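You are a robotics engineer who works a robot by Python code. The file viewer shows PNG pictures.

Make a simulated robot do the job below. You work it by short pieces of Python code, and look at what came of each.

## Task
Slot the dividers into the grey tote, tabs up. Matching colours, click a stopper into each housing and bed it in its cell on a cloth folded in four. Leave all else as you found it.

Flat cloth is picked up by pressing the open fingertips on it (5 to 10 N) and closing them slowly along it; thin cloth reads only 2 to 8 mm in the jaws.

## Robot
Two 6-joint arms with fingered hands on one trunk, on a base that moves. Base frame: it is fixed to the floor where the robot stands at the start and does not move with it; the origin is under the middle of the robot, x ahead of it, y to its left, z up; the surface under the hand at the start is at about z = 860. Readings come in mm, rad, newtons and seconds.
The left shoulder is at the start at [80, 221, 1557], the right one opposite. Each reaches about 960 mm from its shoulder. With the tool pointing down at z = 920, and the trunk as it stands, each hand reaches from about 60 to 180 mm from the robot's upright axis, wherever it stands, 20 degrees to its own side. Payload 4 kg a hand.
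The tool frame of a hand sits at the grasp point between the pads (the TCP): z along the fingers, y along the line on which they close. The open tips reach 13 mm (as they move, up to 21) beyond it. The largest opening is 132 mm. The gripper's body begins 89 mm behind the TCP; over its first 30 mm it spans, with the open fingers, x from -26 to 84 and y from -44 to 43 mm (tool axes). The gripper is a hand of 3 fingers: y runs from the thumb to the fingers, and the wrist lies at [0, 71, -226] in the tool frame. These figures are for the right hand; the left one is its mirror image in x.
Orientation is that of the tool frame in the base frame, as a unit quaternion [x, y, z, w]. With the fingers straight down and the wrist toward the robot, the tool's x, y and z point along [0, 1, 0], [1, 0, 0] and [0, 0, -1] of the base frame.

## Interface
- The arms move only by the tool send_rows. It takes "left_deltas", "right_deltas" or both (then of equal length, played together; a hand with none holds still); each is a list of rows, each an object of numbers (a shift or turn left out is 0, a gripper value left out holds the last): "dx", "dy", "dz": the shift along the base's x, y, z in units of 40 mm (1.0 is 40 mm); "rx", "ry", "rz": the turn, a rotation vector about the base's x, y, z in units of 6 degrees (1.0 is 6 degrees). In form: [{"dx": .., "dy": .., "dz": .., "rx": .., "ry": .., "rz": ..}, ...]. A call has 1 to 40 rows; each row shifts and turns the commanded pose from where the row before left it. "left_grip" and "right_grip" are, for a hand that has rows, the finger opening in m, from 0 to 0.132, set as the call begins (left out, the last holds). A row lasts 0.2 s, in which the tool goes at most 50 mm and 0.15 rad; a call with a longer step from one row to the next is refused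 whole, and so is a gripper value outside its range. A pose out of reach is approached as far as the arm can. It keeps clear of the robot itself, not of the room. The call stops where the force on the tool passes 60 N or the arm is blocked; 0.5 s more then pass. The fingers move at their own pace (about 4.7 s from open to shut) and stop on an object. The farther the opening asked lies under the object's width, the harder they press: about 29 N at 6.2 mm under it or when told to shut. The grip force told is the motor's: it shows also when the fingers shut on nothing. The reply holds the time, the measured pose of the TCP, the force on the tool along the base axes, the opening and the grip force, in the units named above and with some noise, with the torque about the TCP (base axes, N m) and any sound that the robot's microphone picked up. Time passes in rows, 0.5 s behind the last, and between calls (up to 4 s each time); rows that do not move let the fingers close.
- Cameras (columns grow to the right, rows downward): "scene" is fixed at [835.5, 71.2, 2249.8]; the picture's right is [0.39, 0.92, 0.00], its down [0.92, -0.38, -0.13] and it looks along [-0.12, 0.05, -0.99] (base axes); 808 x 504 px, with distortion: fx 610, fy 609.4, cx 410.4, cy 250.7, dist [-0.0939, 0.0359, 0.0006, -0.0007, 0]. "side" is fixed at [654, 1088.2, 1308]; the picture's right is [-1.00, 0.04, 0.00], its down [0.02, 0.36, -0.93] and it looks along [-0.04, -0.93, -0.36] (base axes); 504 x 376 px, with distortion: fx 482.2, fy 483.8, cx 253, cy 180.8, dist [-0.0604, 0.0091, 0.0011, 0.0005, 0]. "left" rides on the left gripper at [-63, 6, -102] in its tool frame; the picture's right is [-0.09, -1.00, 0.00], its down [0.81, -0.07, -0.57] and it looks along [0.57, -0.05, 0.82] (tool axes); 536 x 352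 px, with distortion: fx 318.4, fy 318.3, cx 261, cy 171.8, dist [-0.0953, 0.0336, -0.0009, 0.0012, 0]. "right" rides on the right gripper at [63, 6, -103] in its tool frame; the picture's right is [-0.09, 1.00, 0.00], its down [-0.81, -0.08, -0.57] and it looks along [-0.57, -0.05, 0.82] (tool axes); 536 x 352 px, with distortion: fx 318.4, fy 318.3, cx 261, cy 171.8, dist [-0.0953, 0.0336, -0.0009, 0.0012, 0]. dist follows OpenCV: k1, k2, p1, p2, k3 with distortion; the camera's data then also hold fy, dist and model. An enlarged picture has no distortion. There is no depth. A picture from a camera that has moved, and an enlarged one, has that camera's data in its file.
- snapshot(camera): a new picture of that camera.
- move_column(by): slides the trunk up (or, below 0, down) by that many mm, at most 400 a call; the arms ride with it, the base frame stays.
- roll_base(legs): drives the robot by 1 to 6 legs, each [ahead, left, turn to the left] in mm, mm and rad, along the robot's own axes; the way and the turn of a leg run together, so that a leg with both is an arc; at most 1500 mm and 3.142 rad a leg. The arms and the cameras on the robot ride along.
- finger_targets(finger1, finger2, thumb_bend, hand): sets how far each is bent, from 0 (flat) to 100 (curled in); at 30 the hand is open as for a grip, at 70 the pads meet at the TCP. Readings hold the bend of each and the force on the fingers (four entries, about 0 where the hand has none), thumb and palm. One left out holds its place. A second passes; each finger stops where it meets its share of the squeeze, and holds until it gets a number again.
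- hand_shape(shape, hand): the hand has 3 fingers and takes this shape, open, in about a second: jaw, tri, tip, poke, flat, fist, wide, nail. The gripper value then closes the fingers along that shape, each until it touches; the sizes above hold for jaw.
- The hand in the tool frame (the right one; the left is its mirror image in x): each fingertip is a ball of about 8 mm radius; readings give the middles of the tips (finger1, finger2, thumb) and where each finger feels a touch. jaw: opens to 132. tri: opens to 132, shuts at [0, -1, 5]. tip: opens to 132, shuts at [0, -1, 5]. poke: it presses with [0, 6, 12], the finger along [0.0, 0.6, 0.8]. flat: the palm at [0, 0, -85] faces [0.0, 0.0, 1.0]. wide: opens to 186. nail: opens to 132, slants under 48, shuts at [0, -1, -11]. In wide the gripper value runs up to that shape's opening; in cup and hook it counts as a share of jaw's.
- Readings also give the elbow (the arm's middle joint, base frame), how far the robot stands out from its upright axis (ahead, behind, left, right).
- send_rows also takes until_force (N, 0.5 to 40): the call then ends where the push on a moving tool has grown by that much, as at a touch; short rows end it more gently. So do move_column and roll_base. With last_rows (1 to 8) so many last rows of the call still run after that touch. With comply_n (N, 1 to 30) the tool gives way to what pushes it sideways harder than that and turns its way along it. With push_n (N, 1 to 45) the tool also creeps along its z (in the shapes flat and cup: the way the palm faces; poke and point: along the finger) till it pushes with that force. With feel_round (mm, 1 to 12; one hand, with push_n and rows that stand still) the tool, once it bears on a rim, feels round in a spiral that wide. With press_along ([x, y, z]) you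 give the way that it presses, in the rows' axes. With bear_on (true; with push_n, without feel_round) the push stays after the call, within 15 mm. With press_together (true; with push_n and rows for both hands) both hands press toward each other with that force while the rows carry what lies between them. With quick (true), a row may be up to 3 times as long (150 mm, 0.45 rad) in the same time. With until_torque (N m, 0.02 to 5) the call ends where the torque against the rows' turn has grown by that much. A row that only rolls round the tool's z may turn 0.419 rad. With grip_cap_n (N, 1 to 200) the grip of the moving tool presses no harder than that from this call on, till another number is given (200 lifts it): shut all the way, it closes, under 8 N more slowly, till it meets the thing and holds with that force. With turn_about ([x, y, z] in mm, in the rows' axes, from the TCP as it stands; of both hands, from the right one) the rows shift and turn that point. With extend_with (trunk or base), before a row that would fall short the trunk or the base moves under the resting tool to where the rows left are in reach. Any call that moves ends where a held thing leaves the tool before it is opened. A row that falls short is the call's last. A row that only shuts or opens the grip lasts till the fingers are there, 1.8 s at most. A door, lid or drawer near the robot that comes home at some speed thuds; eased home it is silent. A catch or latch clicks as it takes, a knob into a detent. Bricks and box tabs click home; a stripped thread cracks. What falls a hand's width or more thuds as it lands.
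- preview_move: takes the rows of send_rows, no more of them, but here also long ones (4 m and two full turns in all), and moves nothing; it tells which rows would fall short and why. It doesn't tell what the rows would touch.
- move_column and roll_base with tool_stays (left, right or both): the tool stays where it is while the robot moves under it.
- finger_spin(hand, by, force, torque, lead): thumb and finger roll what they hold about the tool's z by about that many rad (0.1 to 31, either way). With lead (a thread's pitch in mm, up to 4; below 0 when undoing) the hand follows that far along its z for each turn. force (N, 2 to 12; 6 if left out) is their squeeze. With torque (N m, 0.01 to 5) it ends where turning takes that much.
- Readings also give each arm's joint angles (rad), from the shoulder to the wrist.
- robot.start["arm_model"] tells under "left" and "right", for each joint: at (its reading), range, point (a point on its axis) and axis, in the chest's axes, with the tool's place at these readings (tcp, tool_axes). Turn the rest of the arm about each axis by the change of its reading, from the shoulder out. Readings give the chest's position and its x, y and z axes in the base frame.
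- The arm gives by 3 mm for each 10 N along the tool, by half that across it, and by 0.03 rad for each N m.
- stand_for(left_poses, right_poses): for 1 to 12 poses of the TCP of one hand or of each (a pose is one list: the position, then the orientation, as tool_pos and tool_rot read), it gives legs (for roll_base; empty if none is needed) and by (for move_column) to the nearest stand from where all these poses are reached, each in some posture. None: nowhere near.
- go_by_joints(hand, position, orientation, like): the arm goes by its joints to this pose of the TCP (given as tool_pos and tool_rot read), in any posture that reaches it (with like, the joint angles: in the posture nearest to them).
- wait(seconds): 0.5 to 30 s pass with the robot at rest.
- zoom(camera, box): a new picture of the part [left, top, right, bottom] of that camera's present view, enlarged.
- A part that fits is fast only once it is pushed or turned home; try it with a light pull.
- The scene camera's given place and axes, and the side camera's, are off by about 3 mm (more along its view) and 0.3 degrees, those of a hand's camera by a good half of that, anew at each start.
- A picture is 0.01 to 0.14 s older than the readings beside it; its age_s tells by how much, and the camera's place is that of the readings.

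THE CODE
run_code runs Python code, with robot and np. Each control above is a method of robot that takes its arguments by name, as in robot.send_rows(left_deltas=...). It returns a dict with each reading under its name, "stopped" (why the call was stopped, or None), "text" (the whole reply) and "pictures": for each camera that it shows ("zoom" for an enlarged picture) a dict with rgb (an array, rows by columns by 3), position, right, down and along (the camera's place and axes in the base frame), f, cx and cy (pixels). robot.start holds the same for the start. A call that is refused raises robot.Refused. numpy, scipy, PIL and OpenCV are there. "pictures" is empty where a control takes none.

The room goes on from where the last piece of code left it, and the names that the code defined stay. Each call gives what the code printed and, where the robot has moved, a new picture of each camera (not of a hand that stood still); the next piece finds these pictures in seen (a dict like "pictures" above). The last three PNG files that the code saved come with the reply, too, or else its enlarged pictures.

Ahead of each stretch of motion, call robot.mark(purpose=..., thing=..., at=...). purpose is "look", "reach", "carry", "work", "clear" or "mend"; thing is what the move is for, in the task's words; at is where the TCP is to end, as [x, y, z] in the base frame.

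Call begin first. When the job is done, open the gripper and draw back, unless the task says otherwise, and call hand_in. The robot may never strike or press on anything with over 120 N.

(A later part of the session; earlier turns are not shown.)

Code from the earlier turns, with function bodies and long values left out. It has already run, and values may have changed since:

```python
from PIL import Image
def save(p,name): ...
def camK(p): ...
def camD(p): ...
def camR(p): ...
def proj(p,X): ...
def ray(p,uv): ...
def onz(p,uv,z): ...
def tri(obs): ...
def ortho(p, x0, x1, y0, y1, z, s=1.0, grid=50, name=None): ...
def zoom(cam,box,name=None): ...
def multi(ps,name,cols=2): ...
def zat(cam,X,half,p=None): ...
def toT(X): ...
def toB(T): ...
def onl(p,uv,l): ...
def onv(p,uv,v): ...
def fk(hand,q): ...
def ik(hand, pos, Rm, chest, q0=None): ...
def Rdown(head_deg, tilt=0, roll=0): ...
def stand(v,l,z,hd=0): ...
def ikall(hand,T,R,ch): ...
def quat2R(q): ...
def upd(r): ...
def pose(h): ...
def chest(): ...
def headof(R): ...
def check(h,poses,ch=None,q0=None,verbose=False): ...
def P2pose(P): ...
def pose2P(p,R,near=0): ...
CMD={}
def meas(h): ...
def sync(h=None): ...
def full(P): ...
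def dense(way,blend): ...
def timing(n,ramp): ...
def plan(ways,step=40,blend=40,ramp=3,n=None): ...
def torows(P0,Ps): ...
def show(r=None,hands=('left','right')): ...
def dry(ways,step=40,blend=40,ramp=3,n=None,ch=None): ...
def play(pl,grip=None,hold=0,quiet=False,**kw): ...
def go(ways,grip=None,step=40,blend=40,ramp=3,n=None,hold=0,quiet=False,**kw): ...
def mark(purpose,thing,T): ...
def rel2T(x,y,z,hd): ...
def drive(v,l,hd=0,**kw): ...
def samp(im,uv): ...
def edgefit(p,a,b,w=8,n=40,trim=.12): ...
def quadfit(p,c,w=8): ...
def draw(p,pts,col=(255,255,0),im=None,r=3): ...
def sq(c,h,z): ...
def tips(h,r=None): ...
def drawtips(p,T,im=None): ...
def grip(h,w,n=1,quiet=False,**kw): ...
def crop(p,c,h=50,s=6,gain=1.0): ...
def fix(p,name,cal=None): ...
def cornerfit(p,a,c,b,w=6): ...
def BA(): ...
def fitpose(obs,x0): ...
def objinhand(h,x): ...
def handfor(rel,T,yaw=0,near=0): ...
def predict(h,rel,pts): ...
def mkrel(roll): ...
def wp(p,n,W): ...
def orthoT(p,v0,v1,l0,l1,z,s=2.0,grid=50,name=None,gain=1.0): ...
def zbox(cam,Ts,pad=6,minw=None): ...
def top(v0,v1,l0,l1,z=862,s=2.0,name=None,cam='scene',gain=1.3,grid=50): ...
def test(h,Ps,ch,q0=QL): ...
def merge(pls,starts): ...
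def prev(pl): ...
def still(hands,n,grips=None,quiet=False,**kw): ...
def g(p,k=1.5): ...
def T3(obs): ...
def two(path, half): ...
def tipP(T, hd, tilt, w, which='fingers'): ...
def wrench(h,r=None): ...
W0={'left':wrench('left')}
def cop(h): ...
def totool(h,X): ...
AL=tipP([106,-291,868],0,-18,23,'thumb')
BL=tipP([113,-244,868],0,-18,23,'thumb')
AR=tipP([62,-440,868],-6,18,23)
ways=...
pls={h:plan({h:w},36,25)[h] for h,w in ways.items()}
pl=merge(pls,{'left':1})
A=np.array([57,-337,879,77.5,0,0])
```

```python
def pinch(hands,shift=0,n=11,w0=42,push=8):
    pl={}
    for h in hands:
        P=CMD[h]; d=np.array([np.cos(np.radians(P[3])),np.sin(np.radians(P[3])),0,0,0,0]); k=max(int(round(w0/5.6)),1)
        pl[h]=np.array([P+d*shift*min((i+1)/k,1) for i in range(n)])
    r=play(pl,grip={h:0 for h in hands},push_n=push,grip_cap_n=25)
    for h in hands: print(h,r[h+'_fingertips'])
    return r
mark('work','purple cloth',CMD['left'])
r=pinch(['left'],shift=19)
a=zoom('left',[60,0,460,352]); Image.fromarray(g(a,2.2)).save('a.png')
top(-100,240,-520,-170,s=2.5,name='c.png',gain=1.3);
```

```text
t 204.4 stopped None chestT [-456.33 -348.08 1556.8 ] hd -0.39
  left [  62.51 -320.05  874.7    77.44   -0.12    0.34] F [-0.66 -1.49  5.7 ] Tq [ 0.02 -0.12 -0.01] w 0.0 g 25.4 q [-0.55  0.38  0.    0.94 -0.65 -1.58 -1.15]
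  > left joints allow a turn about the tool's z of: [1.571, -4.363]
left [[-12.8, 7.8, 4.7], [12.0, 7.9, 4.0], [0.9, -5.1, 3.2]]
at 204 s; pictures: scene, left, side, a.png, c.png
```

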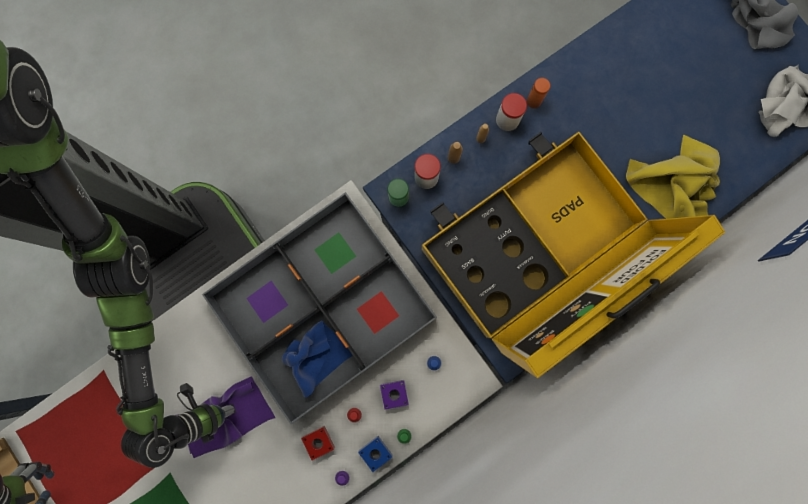

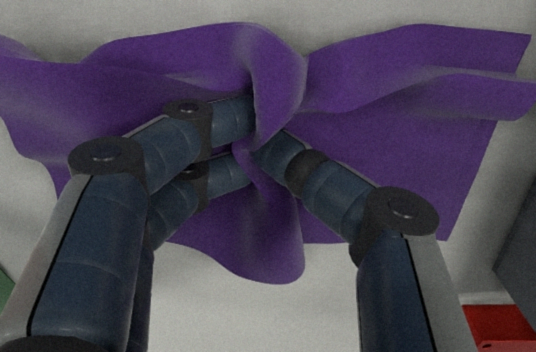

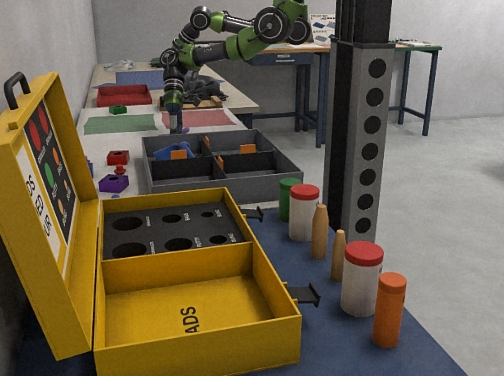

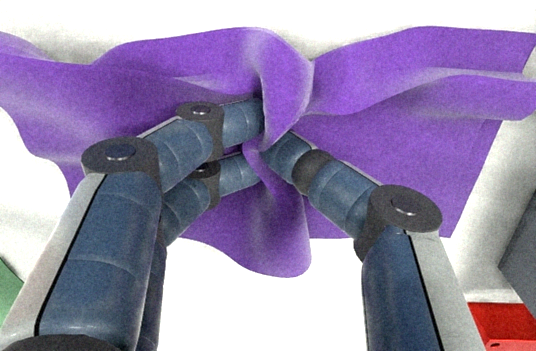

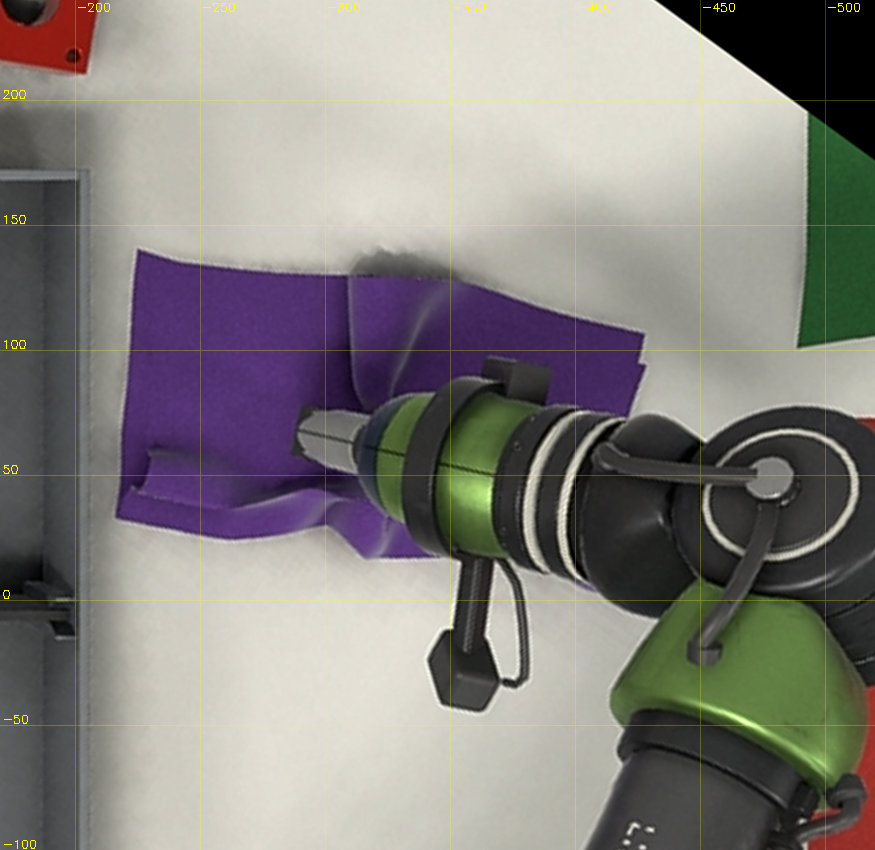

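```python
mark('carry','purple cloth',[-85,-120,890])
r=go({'left':[CMD['left']+[0,0,60,0,0,0],[45,-305,1015,74,0,0]]},step=18,ramp=3,hold=2)
sync('left')
def hang(name='a.png',z=930):
    P=meas('left'); v,l=P[:2]
    SC=zbox('scene',[[a,b,950] for a in (v-80,v+80) for b in (l-80,l+80)])
    SD=zbox('side',[[a,l,b] for a in (v-90,v+90) for b in (P[2]-140,P[2]+50)])
    multi([g(robot.snapshot(camera='left')['pictures']['left'],2.2),g(SD,1.8),orthoT(SC,v-75,v+75,l-105,l+105,z,2.5,gain=1.6),g(robot.snapshot(camera='right')['pictures']['right'],1.5)],name)
    return SC,SD
SC,SD=hang()
```

```text
t 207.0 stopped None chestT [-455.55 -347.85 1556.8 ] hd -0.39
  left [  43.51 -303.45 1011.8    74.11    0.22   -0.23] F [ 0.29 -0.07 -1.1 ] Tq [0.03 0.04 0.01] w 0.0 g 25.0 q [-0.55  0.24  0.    1.54 -0.72 -1.91 -1.5 ]
  > left joints allow a turn about the tool's z of: [1.571, -0.175]
at 207 s; pictures: scene, left, side, a.png
```

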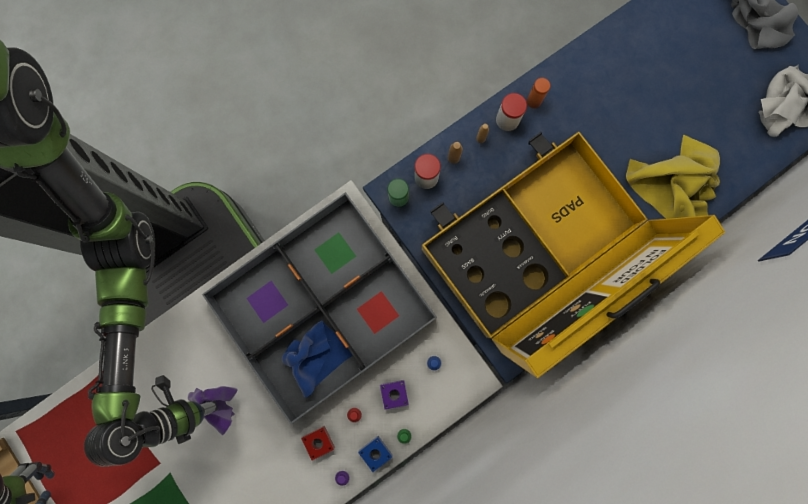

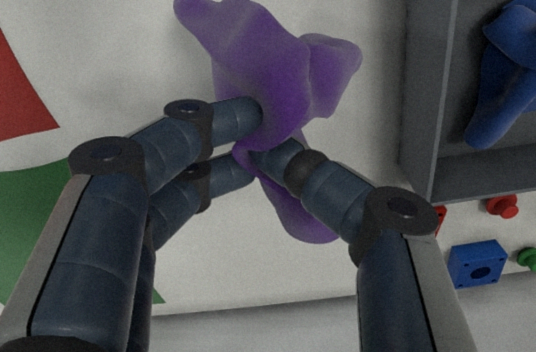

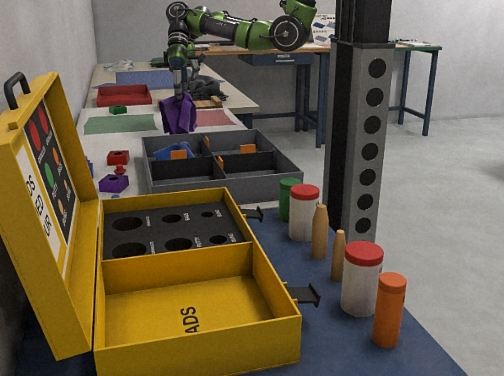

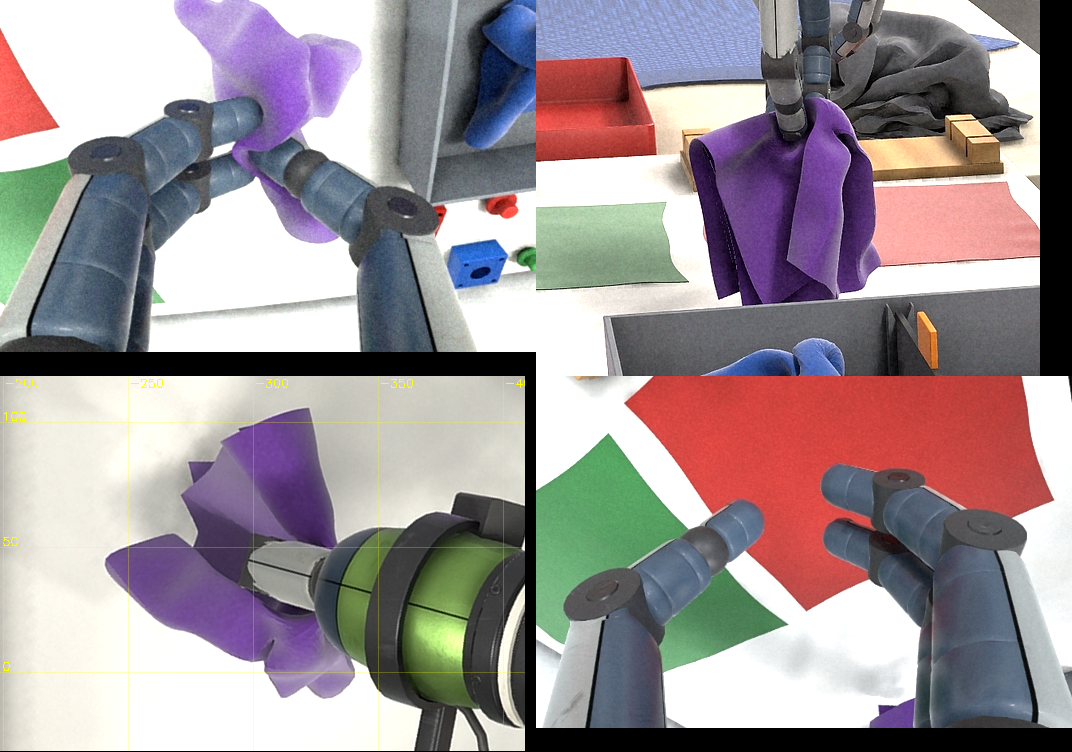

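```python
ways={'left':[[125,-335,1005,20,8,0],[110,-338,985,8,18,0],[72,-344,948,8,24,0],[25,-350,910,8,27,0],[-10,-355,892,8,28,0],[-30,-358,890,8,28,0]]}
pl=plan(ways,step=18,blend=20,ramp=2)
if prev(pl):
    mark('work','purple cloth',ways['left'][-1])
    r=play(pl)
    top(-120,160,-480,-220,s=3,name='c.png',gain=1.4)
```

```text
left rows 35 ik err 0.0 margin 0.11 [-0.94 -0.13  0.    1.44 -1.27 -1.03 -1.49]
every row is in reach
t 214.9 stopped None chestT [-456.43 -347.64 1556.8 ] hd -0.39
  left [ -30.07 -357.63  889.8     7.58   27.86    0.05] F [0.46 0.2  1.1 ] Tq [-0.09  0.18 -0.01] w 0.0 g 25.3 q [-0.95 -0.13  0.    1.45 -1.27 -1.03 -1.49]
  > left joints allow a turn about the tool's z of: [0.873, -5.061]
at 215 s; pictures: scene, left, side, c.png
```

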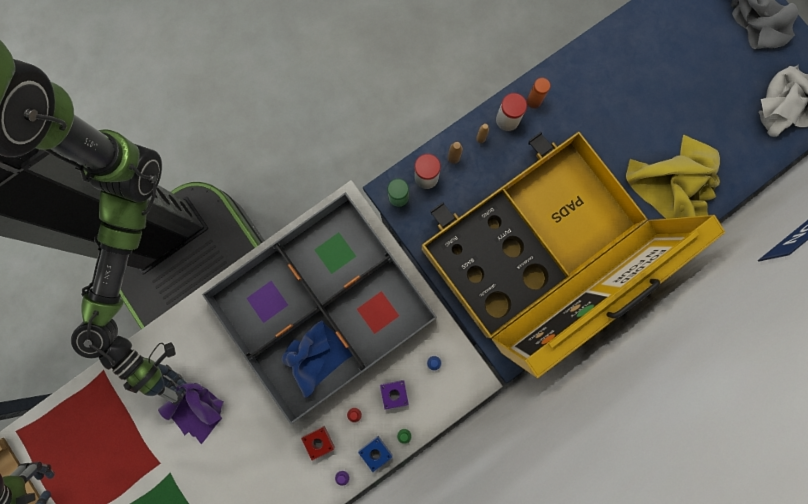

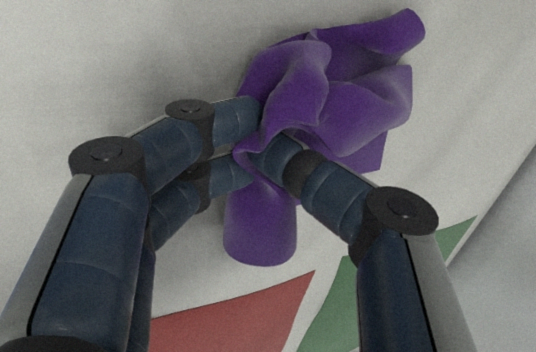

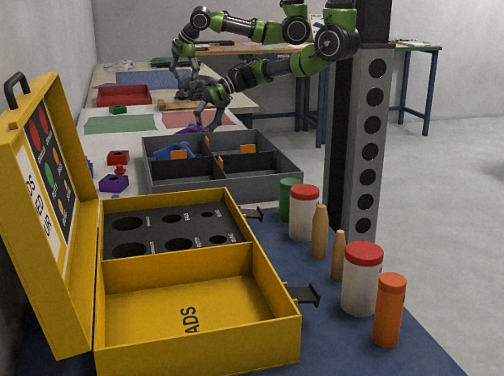

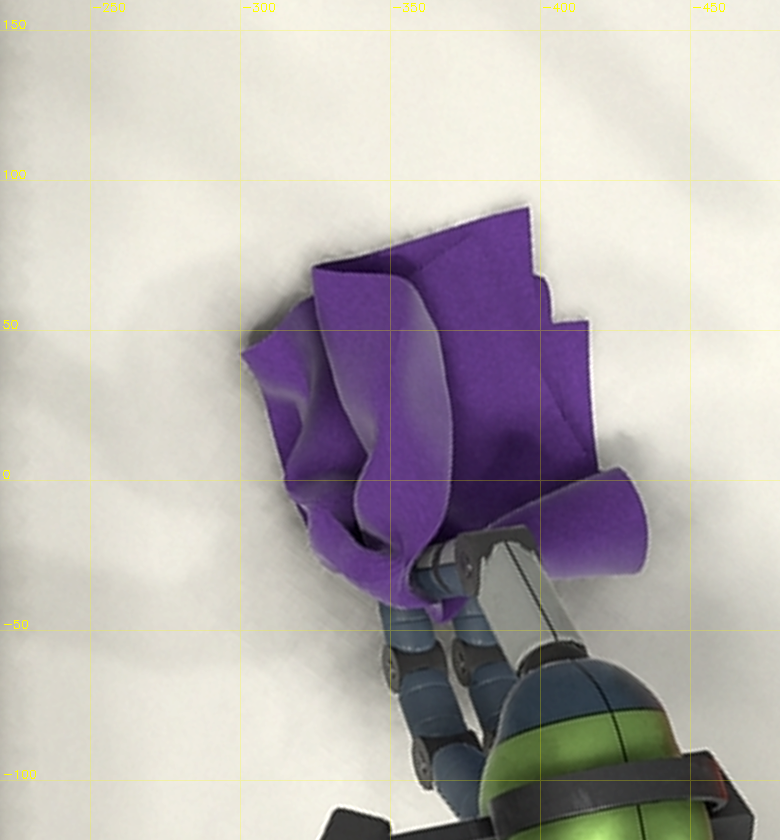

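```python
P=CMD['left'].copy(); d=np.array([np.cos(np.radians(8)),np.sin(np.radians(8)),0,0,0,0])
pl=plan({'left':[P-32*d+[0,0,2,0,0,0],P-55*d+[0,0,20,0,-3,0],P-55*d+[0,0,55,0,-12,0]]},step=14,blend=20,ramp=2)
pl={h:np.r_[np.repeat(CMD[h][None],3,0),p] for h,p in pl.items()}
mark('clear','purple cloth',pl['left'][-1])
r=play(pl,grip={'left':24})
top(-120,160,-480,-220,s=3,name='c.png',gain=1.4,z=868)
multi([g(robot.snapshot(camera='left')['pictures']['left'],2.2),g(zbox('side',[[a,-360,b] for a in (-70,110) for b in (850,930)]),1.8)],'a.png')
```

```text
t 218.7 stopped None chestT [-456.5  -347.52 1556.8 ] hd -0.39
  left [ -84.27 -365.72  944.7     7.87   16.24    0.3 ] F [-0.27  0.58  0.2 ] Tq [-0.14  0.   -0.04] w 25.0 g 0.0 q [-1.   -0.21  0.    1.77 -0.94 -1.21 -1.81]
  > left joints allow a turn about the tool's z of: [0.873, -1.222]
at 219 s; pictures: scene, left, side, c.png, a.png
```

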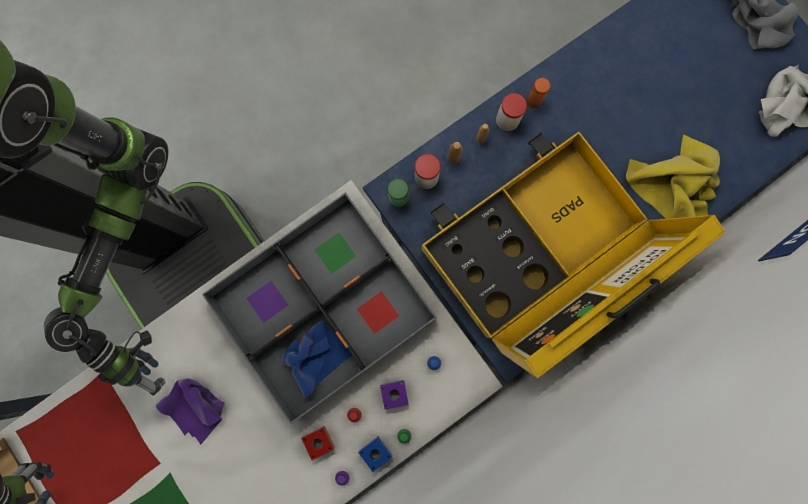

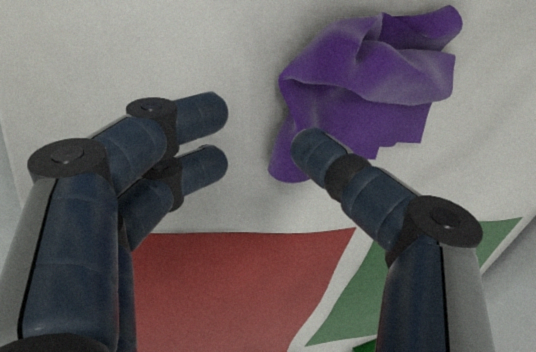

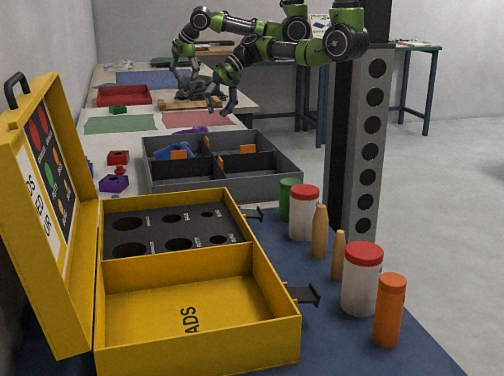

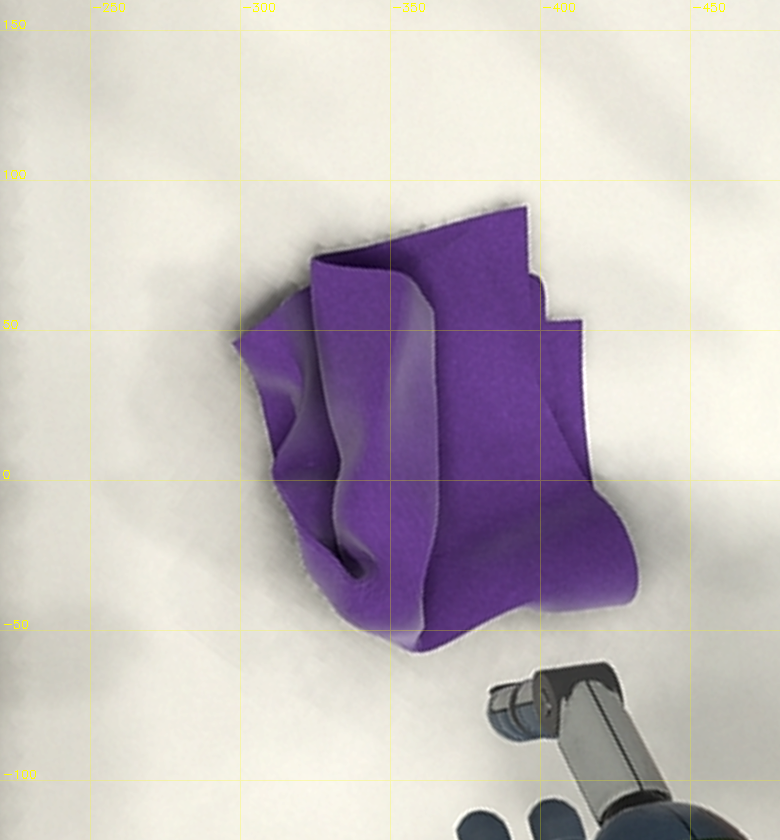

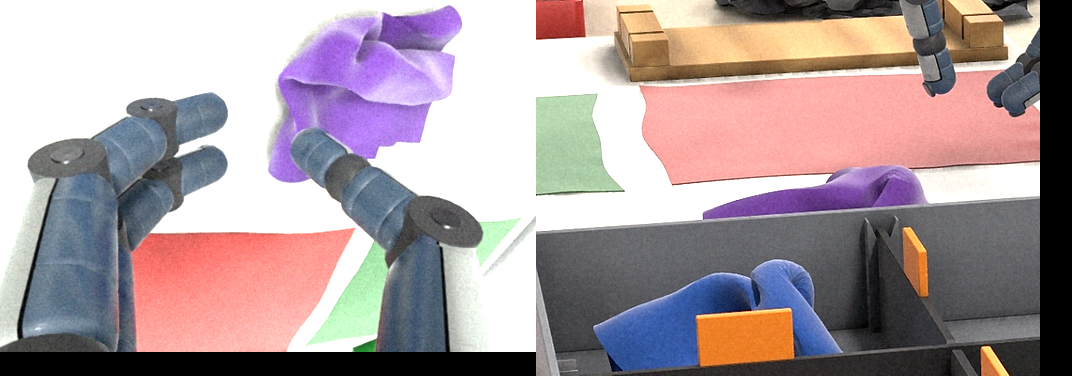

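```python
mark('reach','red cloth',[-53,-722,875])
r=drive(-456,-608,0)
top(-220,120,-780,-470,s=2.5,name='c.png',gain=1.2);
```

```text
t 221.2 stopped None chestT [-456.36 -609.12 1556.8 ] hd -0.24
  left [ -84.14 -625.67  944.8     8.01   16.27    0.16] F [-0.77 -0.23  0.4 ] Tq [-0.02 -0.07  0.01] w 25.0 g 0.1 q [-1.   -0.21  0.    1.77 -0.94 -1.21 -1.81]
  right [ -19.39 -920.46  997.7   -27.79   -0.23    0.11] F [-0.56  0.23  0.8 ] Tq [-0.06 -0.07  0.  ] w 22.6 g 0.1 q [ 0.19 -0.21  0.    2.01 -0.21 -1.14 -2.83]
at 221 s; pictures: scene, right, left, side, c.png
```

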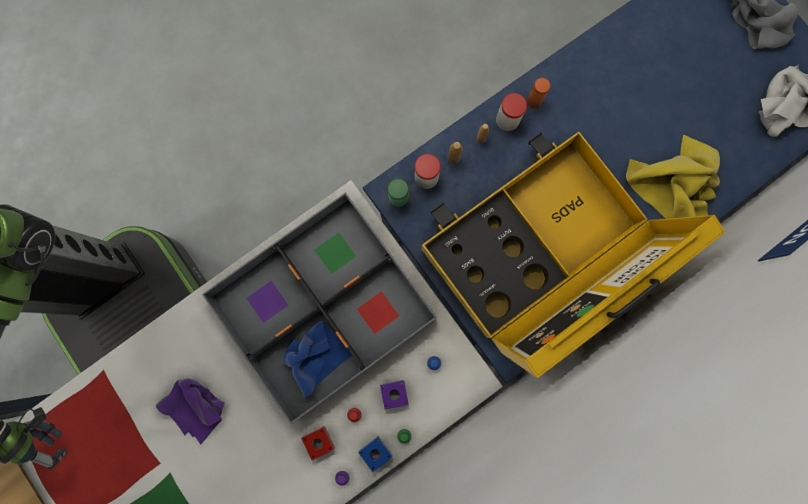

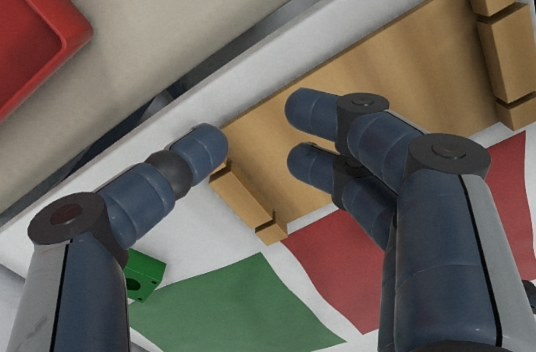

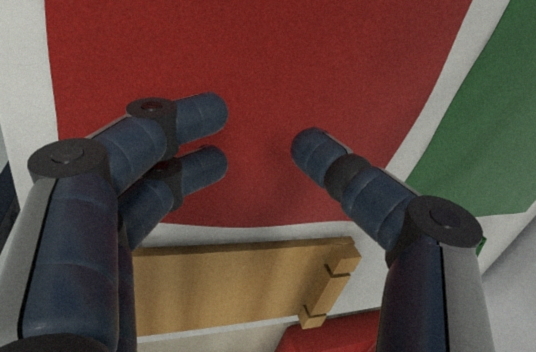

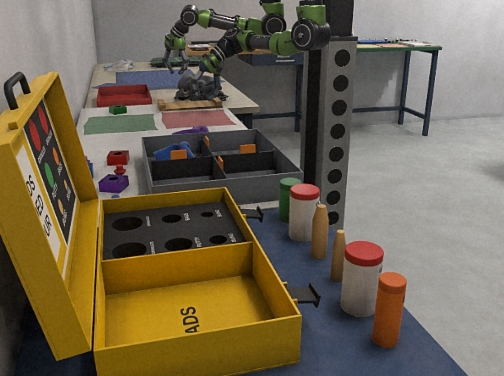

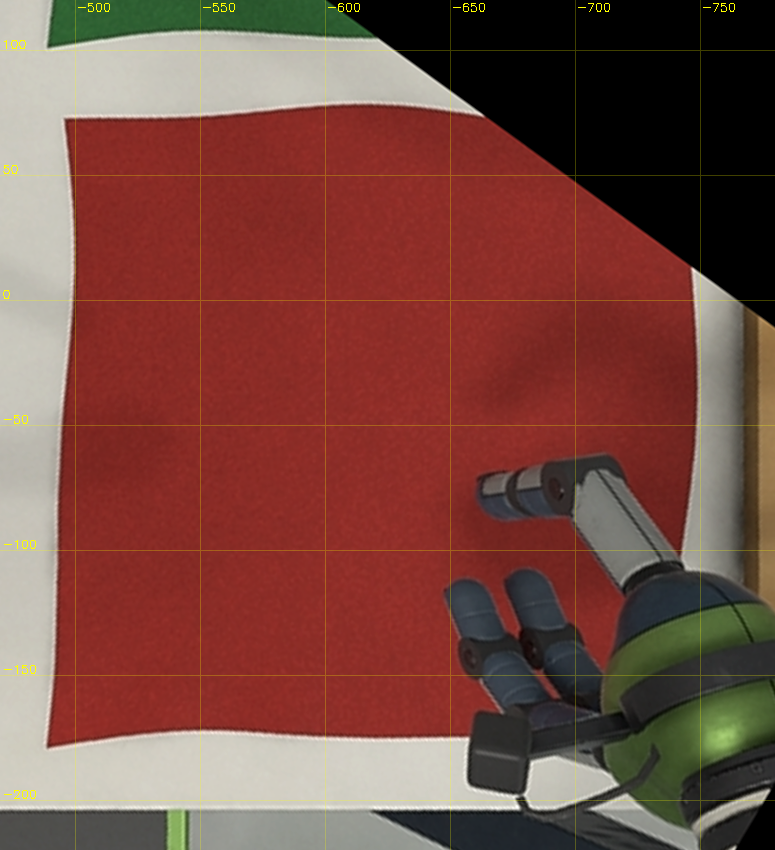

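```python
AL=np.array([-52.5,-520,881,-1,-0.1,0]); AR=np.array([-56,-722,881,-1,-0.1,0])
ways={'left':[AL+[0,0,45,0,0,0],AL],'right':[[-45,-800,965,-12,0,0],AR+[0,0,45,0,0,0],AR]}
pl=plan(ways,36,30)
if prev(pl):
    mark('reach','red cloth',AR)
    r=play(pl,grip={'left':34,'right':34},hold=2); sync()
    for h in ('left','right'): W0[h]=wrench(h)
    r=still(['left','right'],5,push_n=8)
    c={h:cop(h) for h in ('left','right')}; print(c)
    if all(abs(c[h][2])<17 for h in c):
        mark('work','red cloth',AR)
        r=pinch(['left','right'],0,n=9)
        a=zoom('left',[170,0,370,200]); b=zoom('right',[160,0,360,200]); c=zoom('left',[170,200,370,352]); d=zoom('right',[170,200,370,352])
        multi([g(a,2.2),g(b,1.5),g(c,2),g(d,1.5)],'a.png')
```

```text
left rows 11 ik err 0.0 margin 0.44 [-0.46 -0.23  0.    1.68 -0.38 -0.85 -2.53]
right rows 11 ik err 0.0 margin 0.19 [-0.41 -0.25  0.    1.7  -0.37 -0.84 -2.55]
every row is in reach
t 224.6 stopped None chestT [-456.76 -606.04 1556.8 ] hd -0.23
  left [ -52.9  -518.27  881.2    -1.16   -0.02    0.16] F [0.  0.  0.2] Tq [-0.01 -0.01  0.02] w 34.3 g 0.1 q [-0.47 -0.24  0.    1.7  -0.39 -0.85 -2.52]
  right [ -56.74 -720.89  881.1    -0.91   -0.02    0.16] F [-0.19  0.05  0.6 ] Tq [-0.01 -0.03  0.01] w 34.3 g 0.0 q [-0.41 -0.27  0.    1.72 -0.37 -0.83 -2.56]
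  > left joints allow a turn about the tool's z of: [0.175, -1.92]
  > right joints allow a turn about the tool's z of: [1.92, -0.175]
t 226.3 stopped None chestT [-458.95 -606.15 1556.9 ] hd -0.23
  left [ -53.06 -518.54  874.5    -1.23   -0.11    0.23] F [-1.33  0.01 10.2 ] Tq [0.09 0.18 0.03] w 35.1 g 0.1 q [-0.47 -0.23  0.    1.67 -0.39 -0.83 -2.51]
  right [ -56.69 -720.69  874.8    -0.91   -0.09    0.07] F [-1.18 -0.65  8.8 ] Tq [-0.09  0.22  0.  ] w 34.7 g 0.0 q [-0.41 -0.26  0.    1.69 -0.37 -0.82 -2.55]
  > left joints allow a turn about the tool's z of: [0.175, -2.094]
  > right joints allow a turn about the tool's z of: [2.094, -0.175]
   left tips [[-12.2, 25.1, 4.8], [12.3, 24.9, 5.8], [-0.2, -25.5, 4.0]] ff [0.0, 0.0, 0.0, 0.0, 0.5, 0.0]
   right tips [[12.5, 25.5, 4.8], [-12.4, 25.1, 5.4], [0.0, -25.8, 4.1]] ff [0.1, 0.1, 0.0, 0.0, 0.0, 0.1]
{'left': (array([  0.06,   1.35, -10.  ]), array([-0.19, -0.1 , -0.01]), np.float64(17.52817008436688), np.float64(-10.322594604446286)), 'right': (array([ 0.72,  0.99, -8.2 ]), array([-0.24,  0.09,  0.01]), np.float64(28.30570148226691), np.float64(9.810079815218344))}
at 226 s; pictures: scene, right, left, side
```

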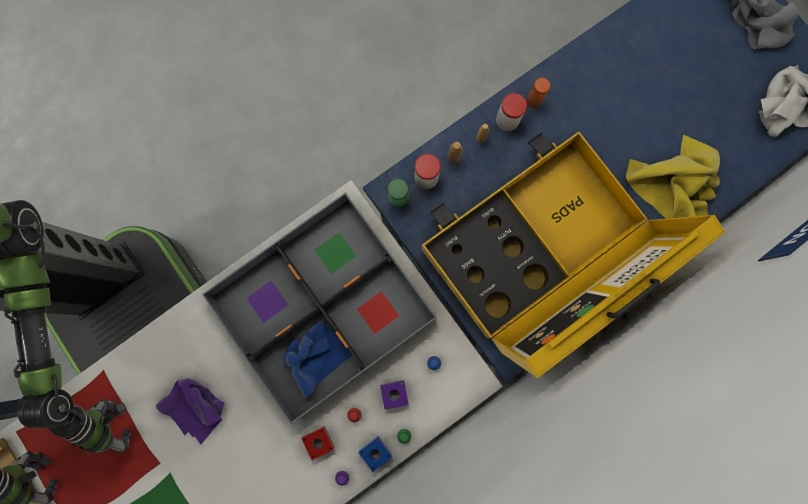

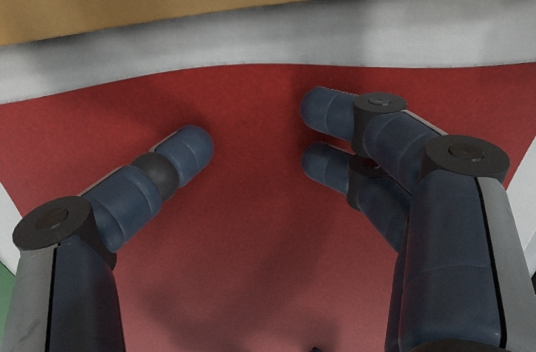

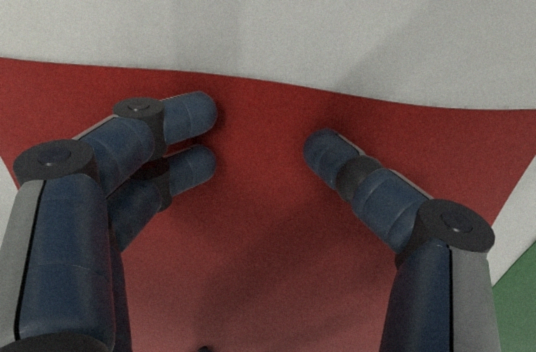

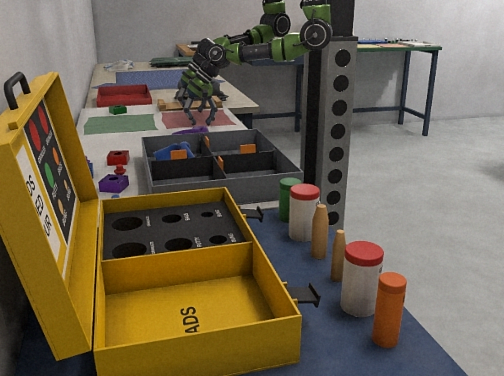

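```python
def level(hands,c,push=8):
    pl={h:np.array([CMD[h]+[0,0,0,0,-np.clip(c[h][2]*0.03,-.9,.9),0]]*3) for h in hands}
    keep={h:pl[h][-1].copy() for h in hands}
    play(pl,push_n=push,quiet=True)
    c={h:cop(h) for h in hands}; print({h:(round(c[h][2],1),round(c[h][0][2],1),round(meas(h)[4],2)) for h in hands}); return c
c=level(['left','right'],c)
if all(abs(c[h][2])<17 for h in c):
    mark('work','red cloth',AR)
    r=pinch(['left','right'],0,n=9)
    a=zoom('left',[170,0,370,200]); b=zoom('right',[160,0,360,200]); c_=zoom('left',[170,200,370,352]); d=zoom('right',[170,200,370,352])
    multi([g(a,2.2),g(b,1.5),g(c_,2),g(d,1.5)],'a.png')
```

```text
{'left': (np.float64(3.7), np.float64(-7.8), np.float64(-0.48)), 'right': (np.float64(3.7), np.float64(-6.1), np.float64(-0.59))}
t 231.6 stopped None chestT [-458.02 -606.16 1556.9 ] hd -0.23
  left [ -51.57 -519.61  875.1    -1.23   -0.18    0.14] F [-0.27 -1.58  9.3 ] Tq [-0.01 -0.01  0.03] w 0.0 g 24.6 q [-0.47 -0.22  0.    1.67 -0.39 -0.84 -2.51]
  right [ -55.17 -719.92  874.7    -0.91   -0.41    0.04] F [0.46 1.53 7.  ] Tq [-0.03 -0.1   0.01] w 0.0 g 25.0 q [-0.41 -0.25  0.    1.69 -0.36 -0.82 -2.56]
  > left joints allow a turn about the tool's z of: [0.175, -2.094]
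  > right joints allow a turn about the tool's z of: [2.094, -0.175]
left [[-12.1, 5.2, 5.0], [12.5, 6.8, 5.3], [-0.1, -8.3, 3.8]]
right [[12.1, 2.9, 5.2], [-12.3, 3.3, 5.1], [0.0, -9.7, 3.8]]
at 232 s; pictures: scene, right, left, side, a.png
```

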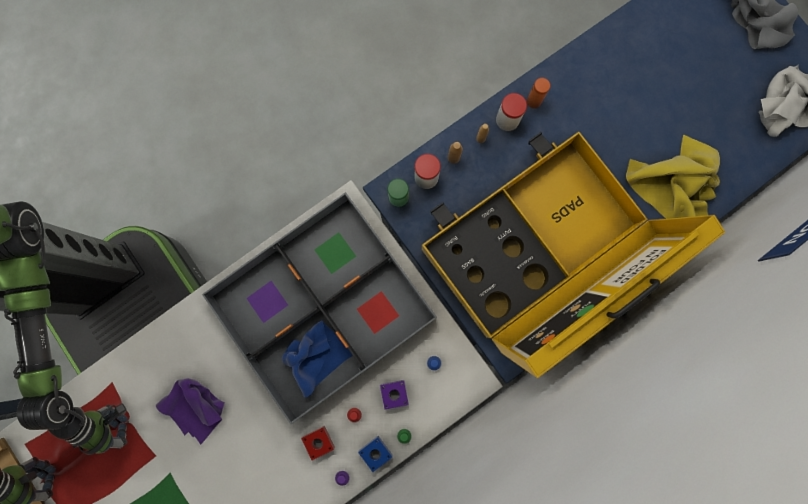

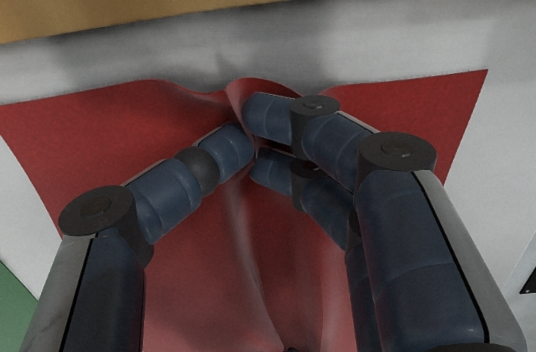

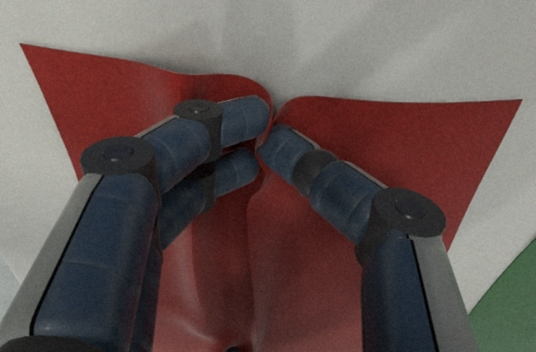

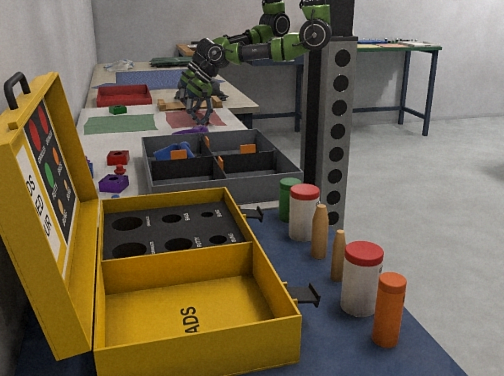

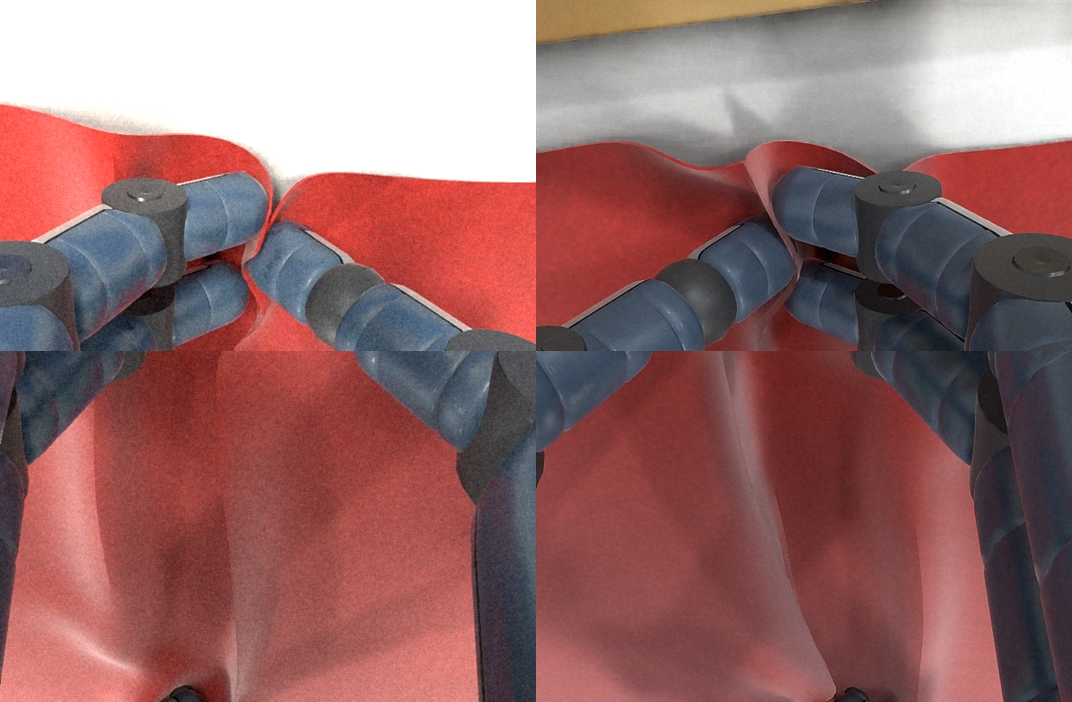

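```python
r=go({'left':[[-51,-521,900,-1,0,0],[-30,-522,950,-1,0,0],[5,-522,1000,-1,2,0]],'right':[[-55,-719,900,-1,0,0],[-34,-719,950,-1,0,0],[1,-719,1000,-1,2,0]]},step=14,ramp=3,hold=2)
sync()
zoom('side',[150,65,250,140],'b.png');
```

```text
t 235.1 stopped None chestT [-456.16 -606.08 1556.8 ] hd -0.23
  left [   4.04 -520.38  996.     -0.75    1.54    0.09] F [-0.38 -0.73 -0.3 ] Tq [ 0.03 -0.07 -0.01] w 0.0 g 25.0 q [-0.41 -0.13  0.    1.93 -0.29 -1.13 -2.71]
  right [  -0.23 -720.01  996.3    -1.23    1.36    0.22] F [-0.06  1.04  0.  ] Tq [-0.07 -0.05 -0.01] w 0.0 g 25.3 q [-0.35 -0.16  0.    1.96 -0.27 -1.12 -2.74]
  > left joints allow a turn about the tool's z of: [0.175, -1.396]
  > right joints allow a turn about the tool's z of: [1.571, -0.175]
at 235 s; pictures: scene, right, left, side, b.png
```

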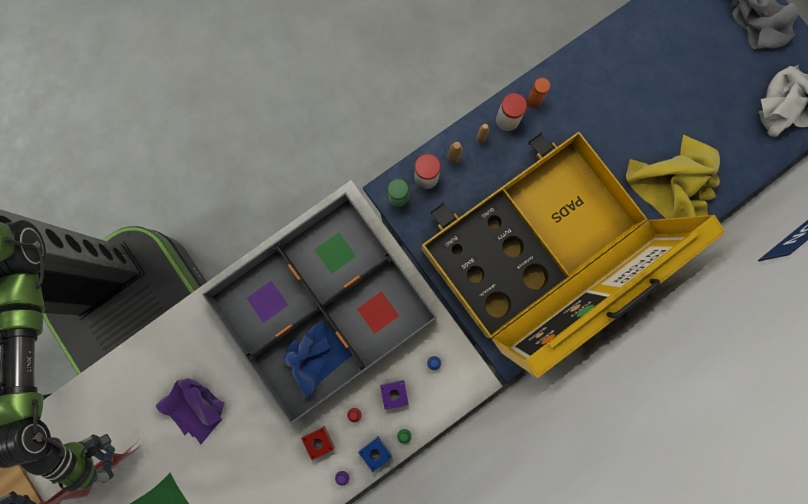

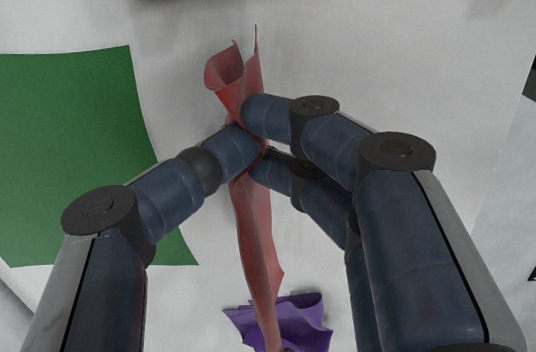

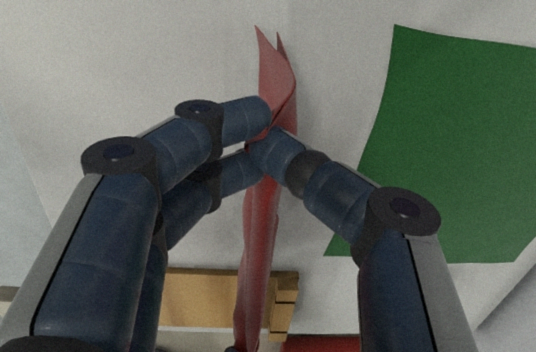

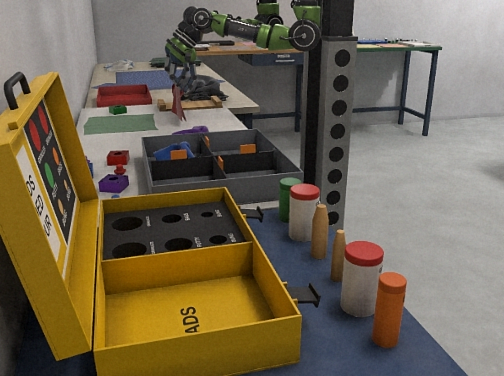

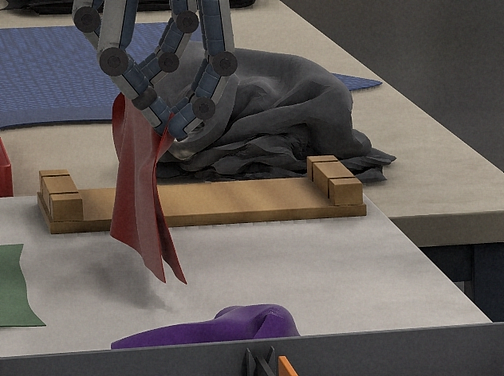

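```python
half=(CMD['left'][1]-CMD['right'][1])/2-0.5
ways=two([[75,-615,1003,-3,10],[62,-615,985,-5,17],[20,-615,945,-8,23],[-25,-615,906,-10,27],[-55,-615,890,-11,28],[-70,-615,889,-11,28]],half)
pl=plan(ways,step=16,blend=22,ramp=2)
if prev(pl):
    mark('work','red cloth',ways['right'][-1])
    r=play(pl)
    top(-180,120,-780,-460,s=2.5,name='a.png',gain=1.2)
    ways=two([[-100,-621,891,-11,28],[-120,-625,908,-11,24],[-120,-625,935,-9,18]],half)
    pl=plan(ways,step=14,blend=20,ramp=2)
    pl={h:np.r_[np.repeat(CMD[h][None],3,0),p] for h,p in pl.items()}
    mark('clear','red cloth',ways['right'][-1])
    r=play(pl,grip={'left':22,'right':22})
    top(-180,120,-780,-460,s=2.5,name='c.png',gain=1.2)
```

```text
left rows 20 ik err 0.0 margin 0.22 [-0.54 -0.43  0.    1.67 -1.33 -0.34 -1.68]
right rows 20 ik err 0.0 margin 0.27 [-0.87 -0.42  0.    1.67 -1.31 -0.99 -1.43]
every row is in reach
t 239.9 stopped None chestT [-457.49 -606.08 1556.8 ] hd -0.23
  left [ -51.5  -517.57  888.8   -11.11   28.     -0.14] F [-0.08  0.53  0.7 ] Tq [-0.12  0.08 -0.06] w 0.0 g 25.5 q [-0.55 -0.43  0.    1.68 -1.34 -0.35 -1.67]
  right [ -89.52 -712.65  889.2   -11.04   28.25   -0.2 ] F [-1.13  1.29 -0.1 ] Tq [-0.11 -0.2  -0.08] w 0.0 g 25.3 q [-0.87 -0.43  0.    1.67 -1.32 -0.99 -1.42]
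  > left joints allow a turn about the tool's z of: [0.175, -5.76]
  > right joints allow a turn about the tool's z of: [5.061, -0.698]
t 243.6 stopped None chestT [-457.83 -606.2  1556.8 ] hd -0.23
  left [-105.22 -527.12  935.3    -9.19   18.16   -0.25] F [-0.45  1.13  0.5 ] Tq [-0.19 -0.02 -0.09] w 21.8 g 0.0 q [-0.72 -0.52  0.    1.95 -0.82 -0.67 -2.12]
  right [-136.34 -723.41  935.     -8.96   18.5    -0.37] F [-0.94  1.25  0.3 ] Tq [-0.16 -0.15 -0.11] w 23.0 g 0.0 q [-0.87 -0.56  0.    1.97 -1.02 -1.02 -1.72]
  > left joints allow a turn about the tool's z of: [0.175, -2.269]
  > right joints allow a turn about the tool's z of: [1.745, -0.524]
at 244 s; pictures: scene, right, left, side, a.png, c.png
```

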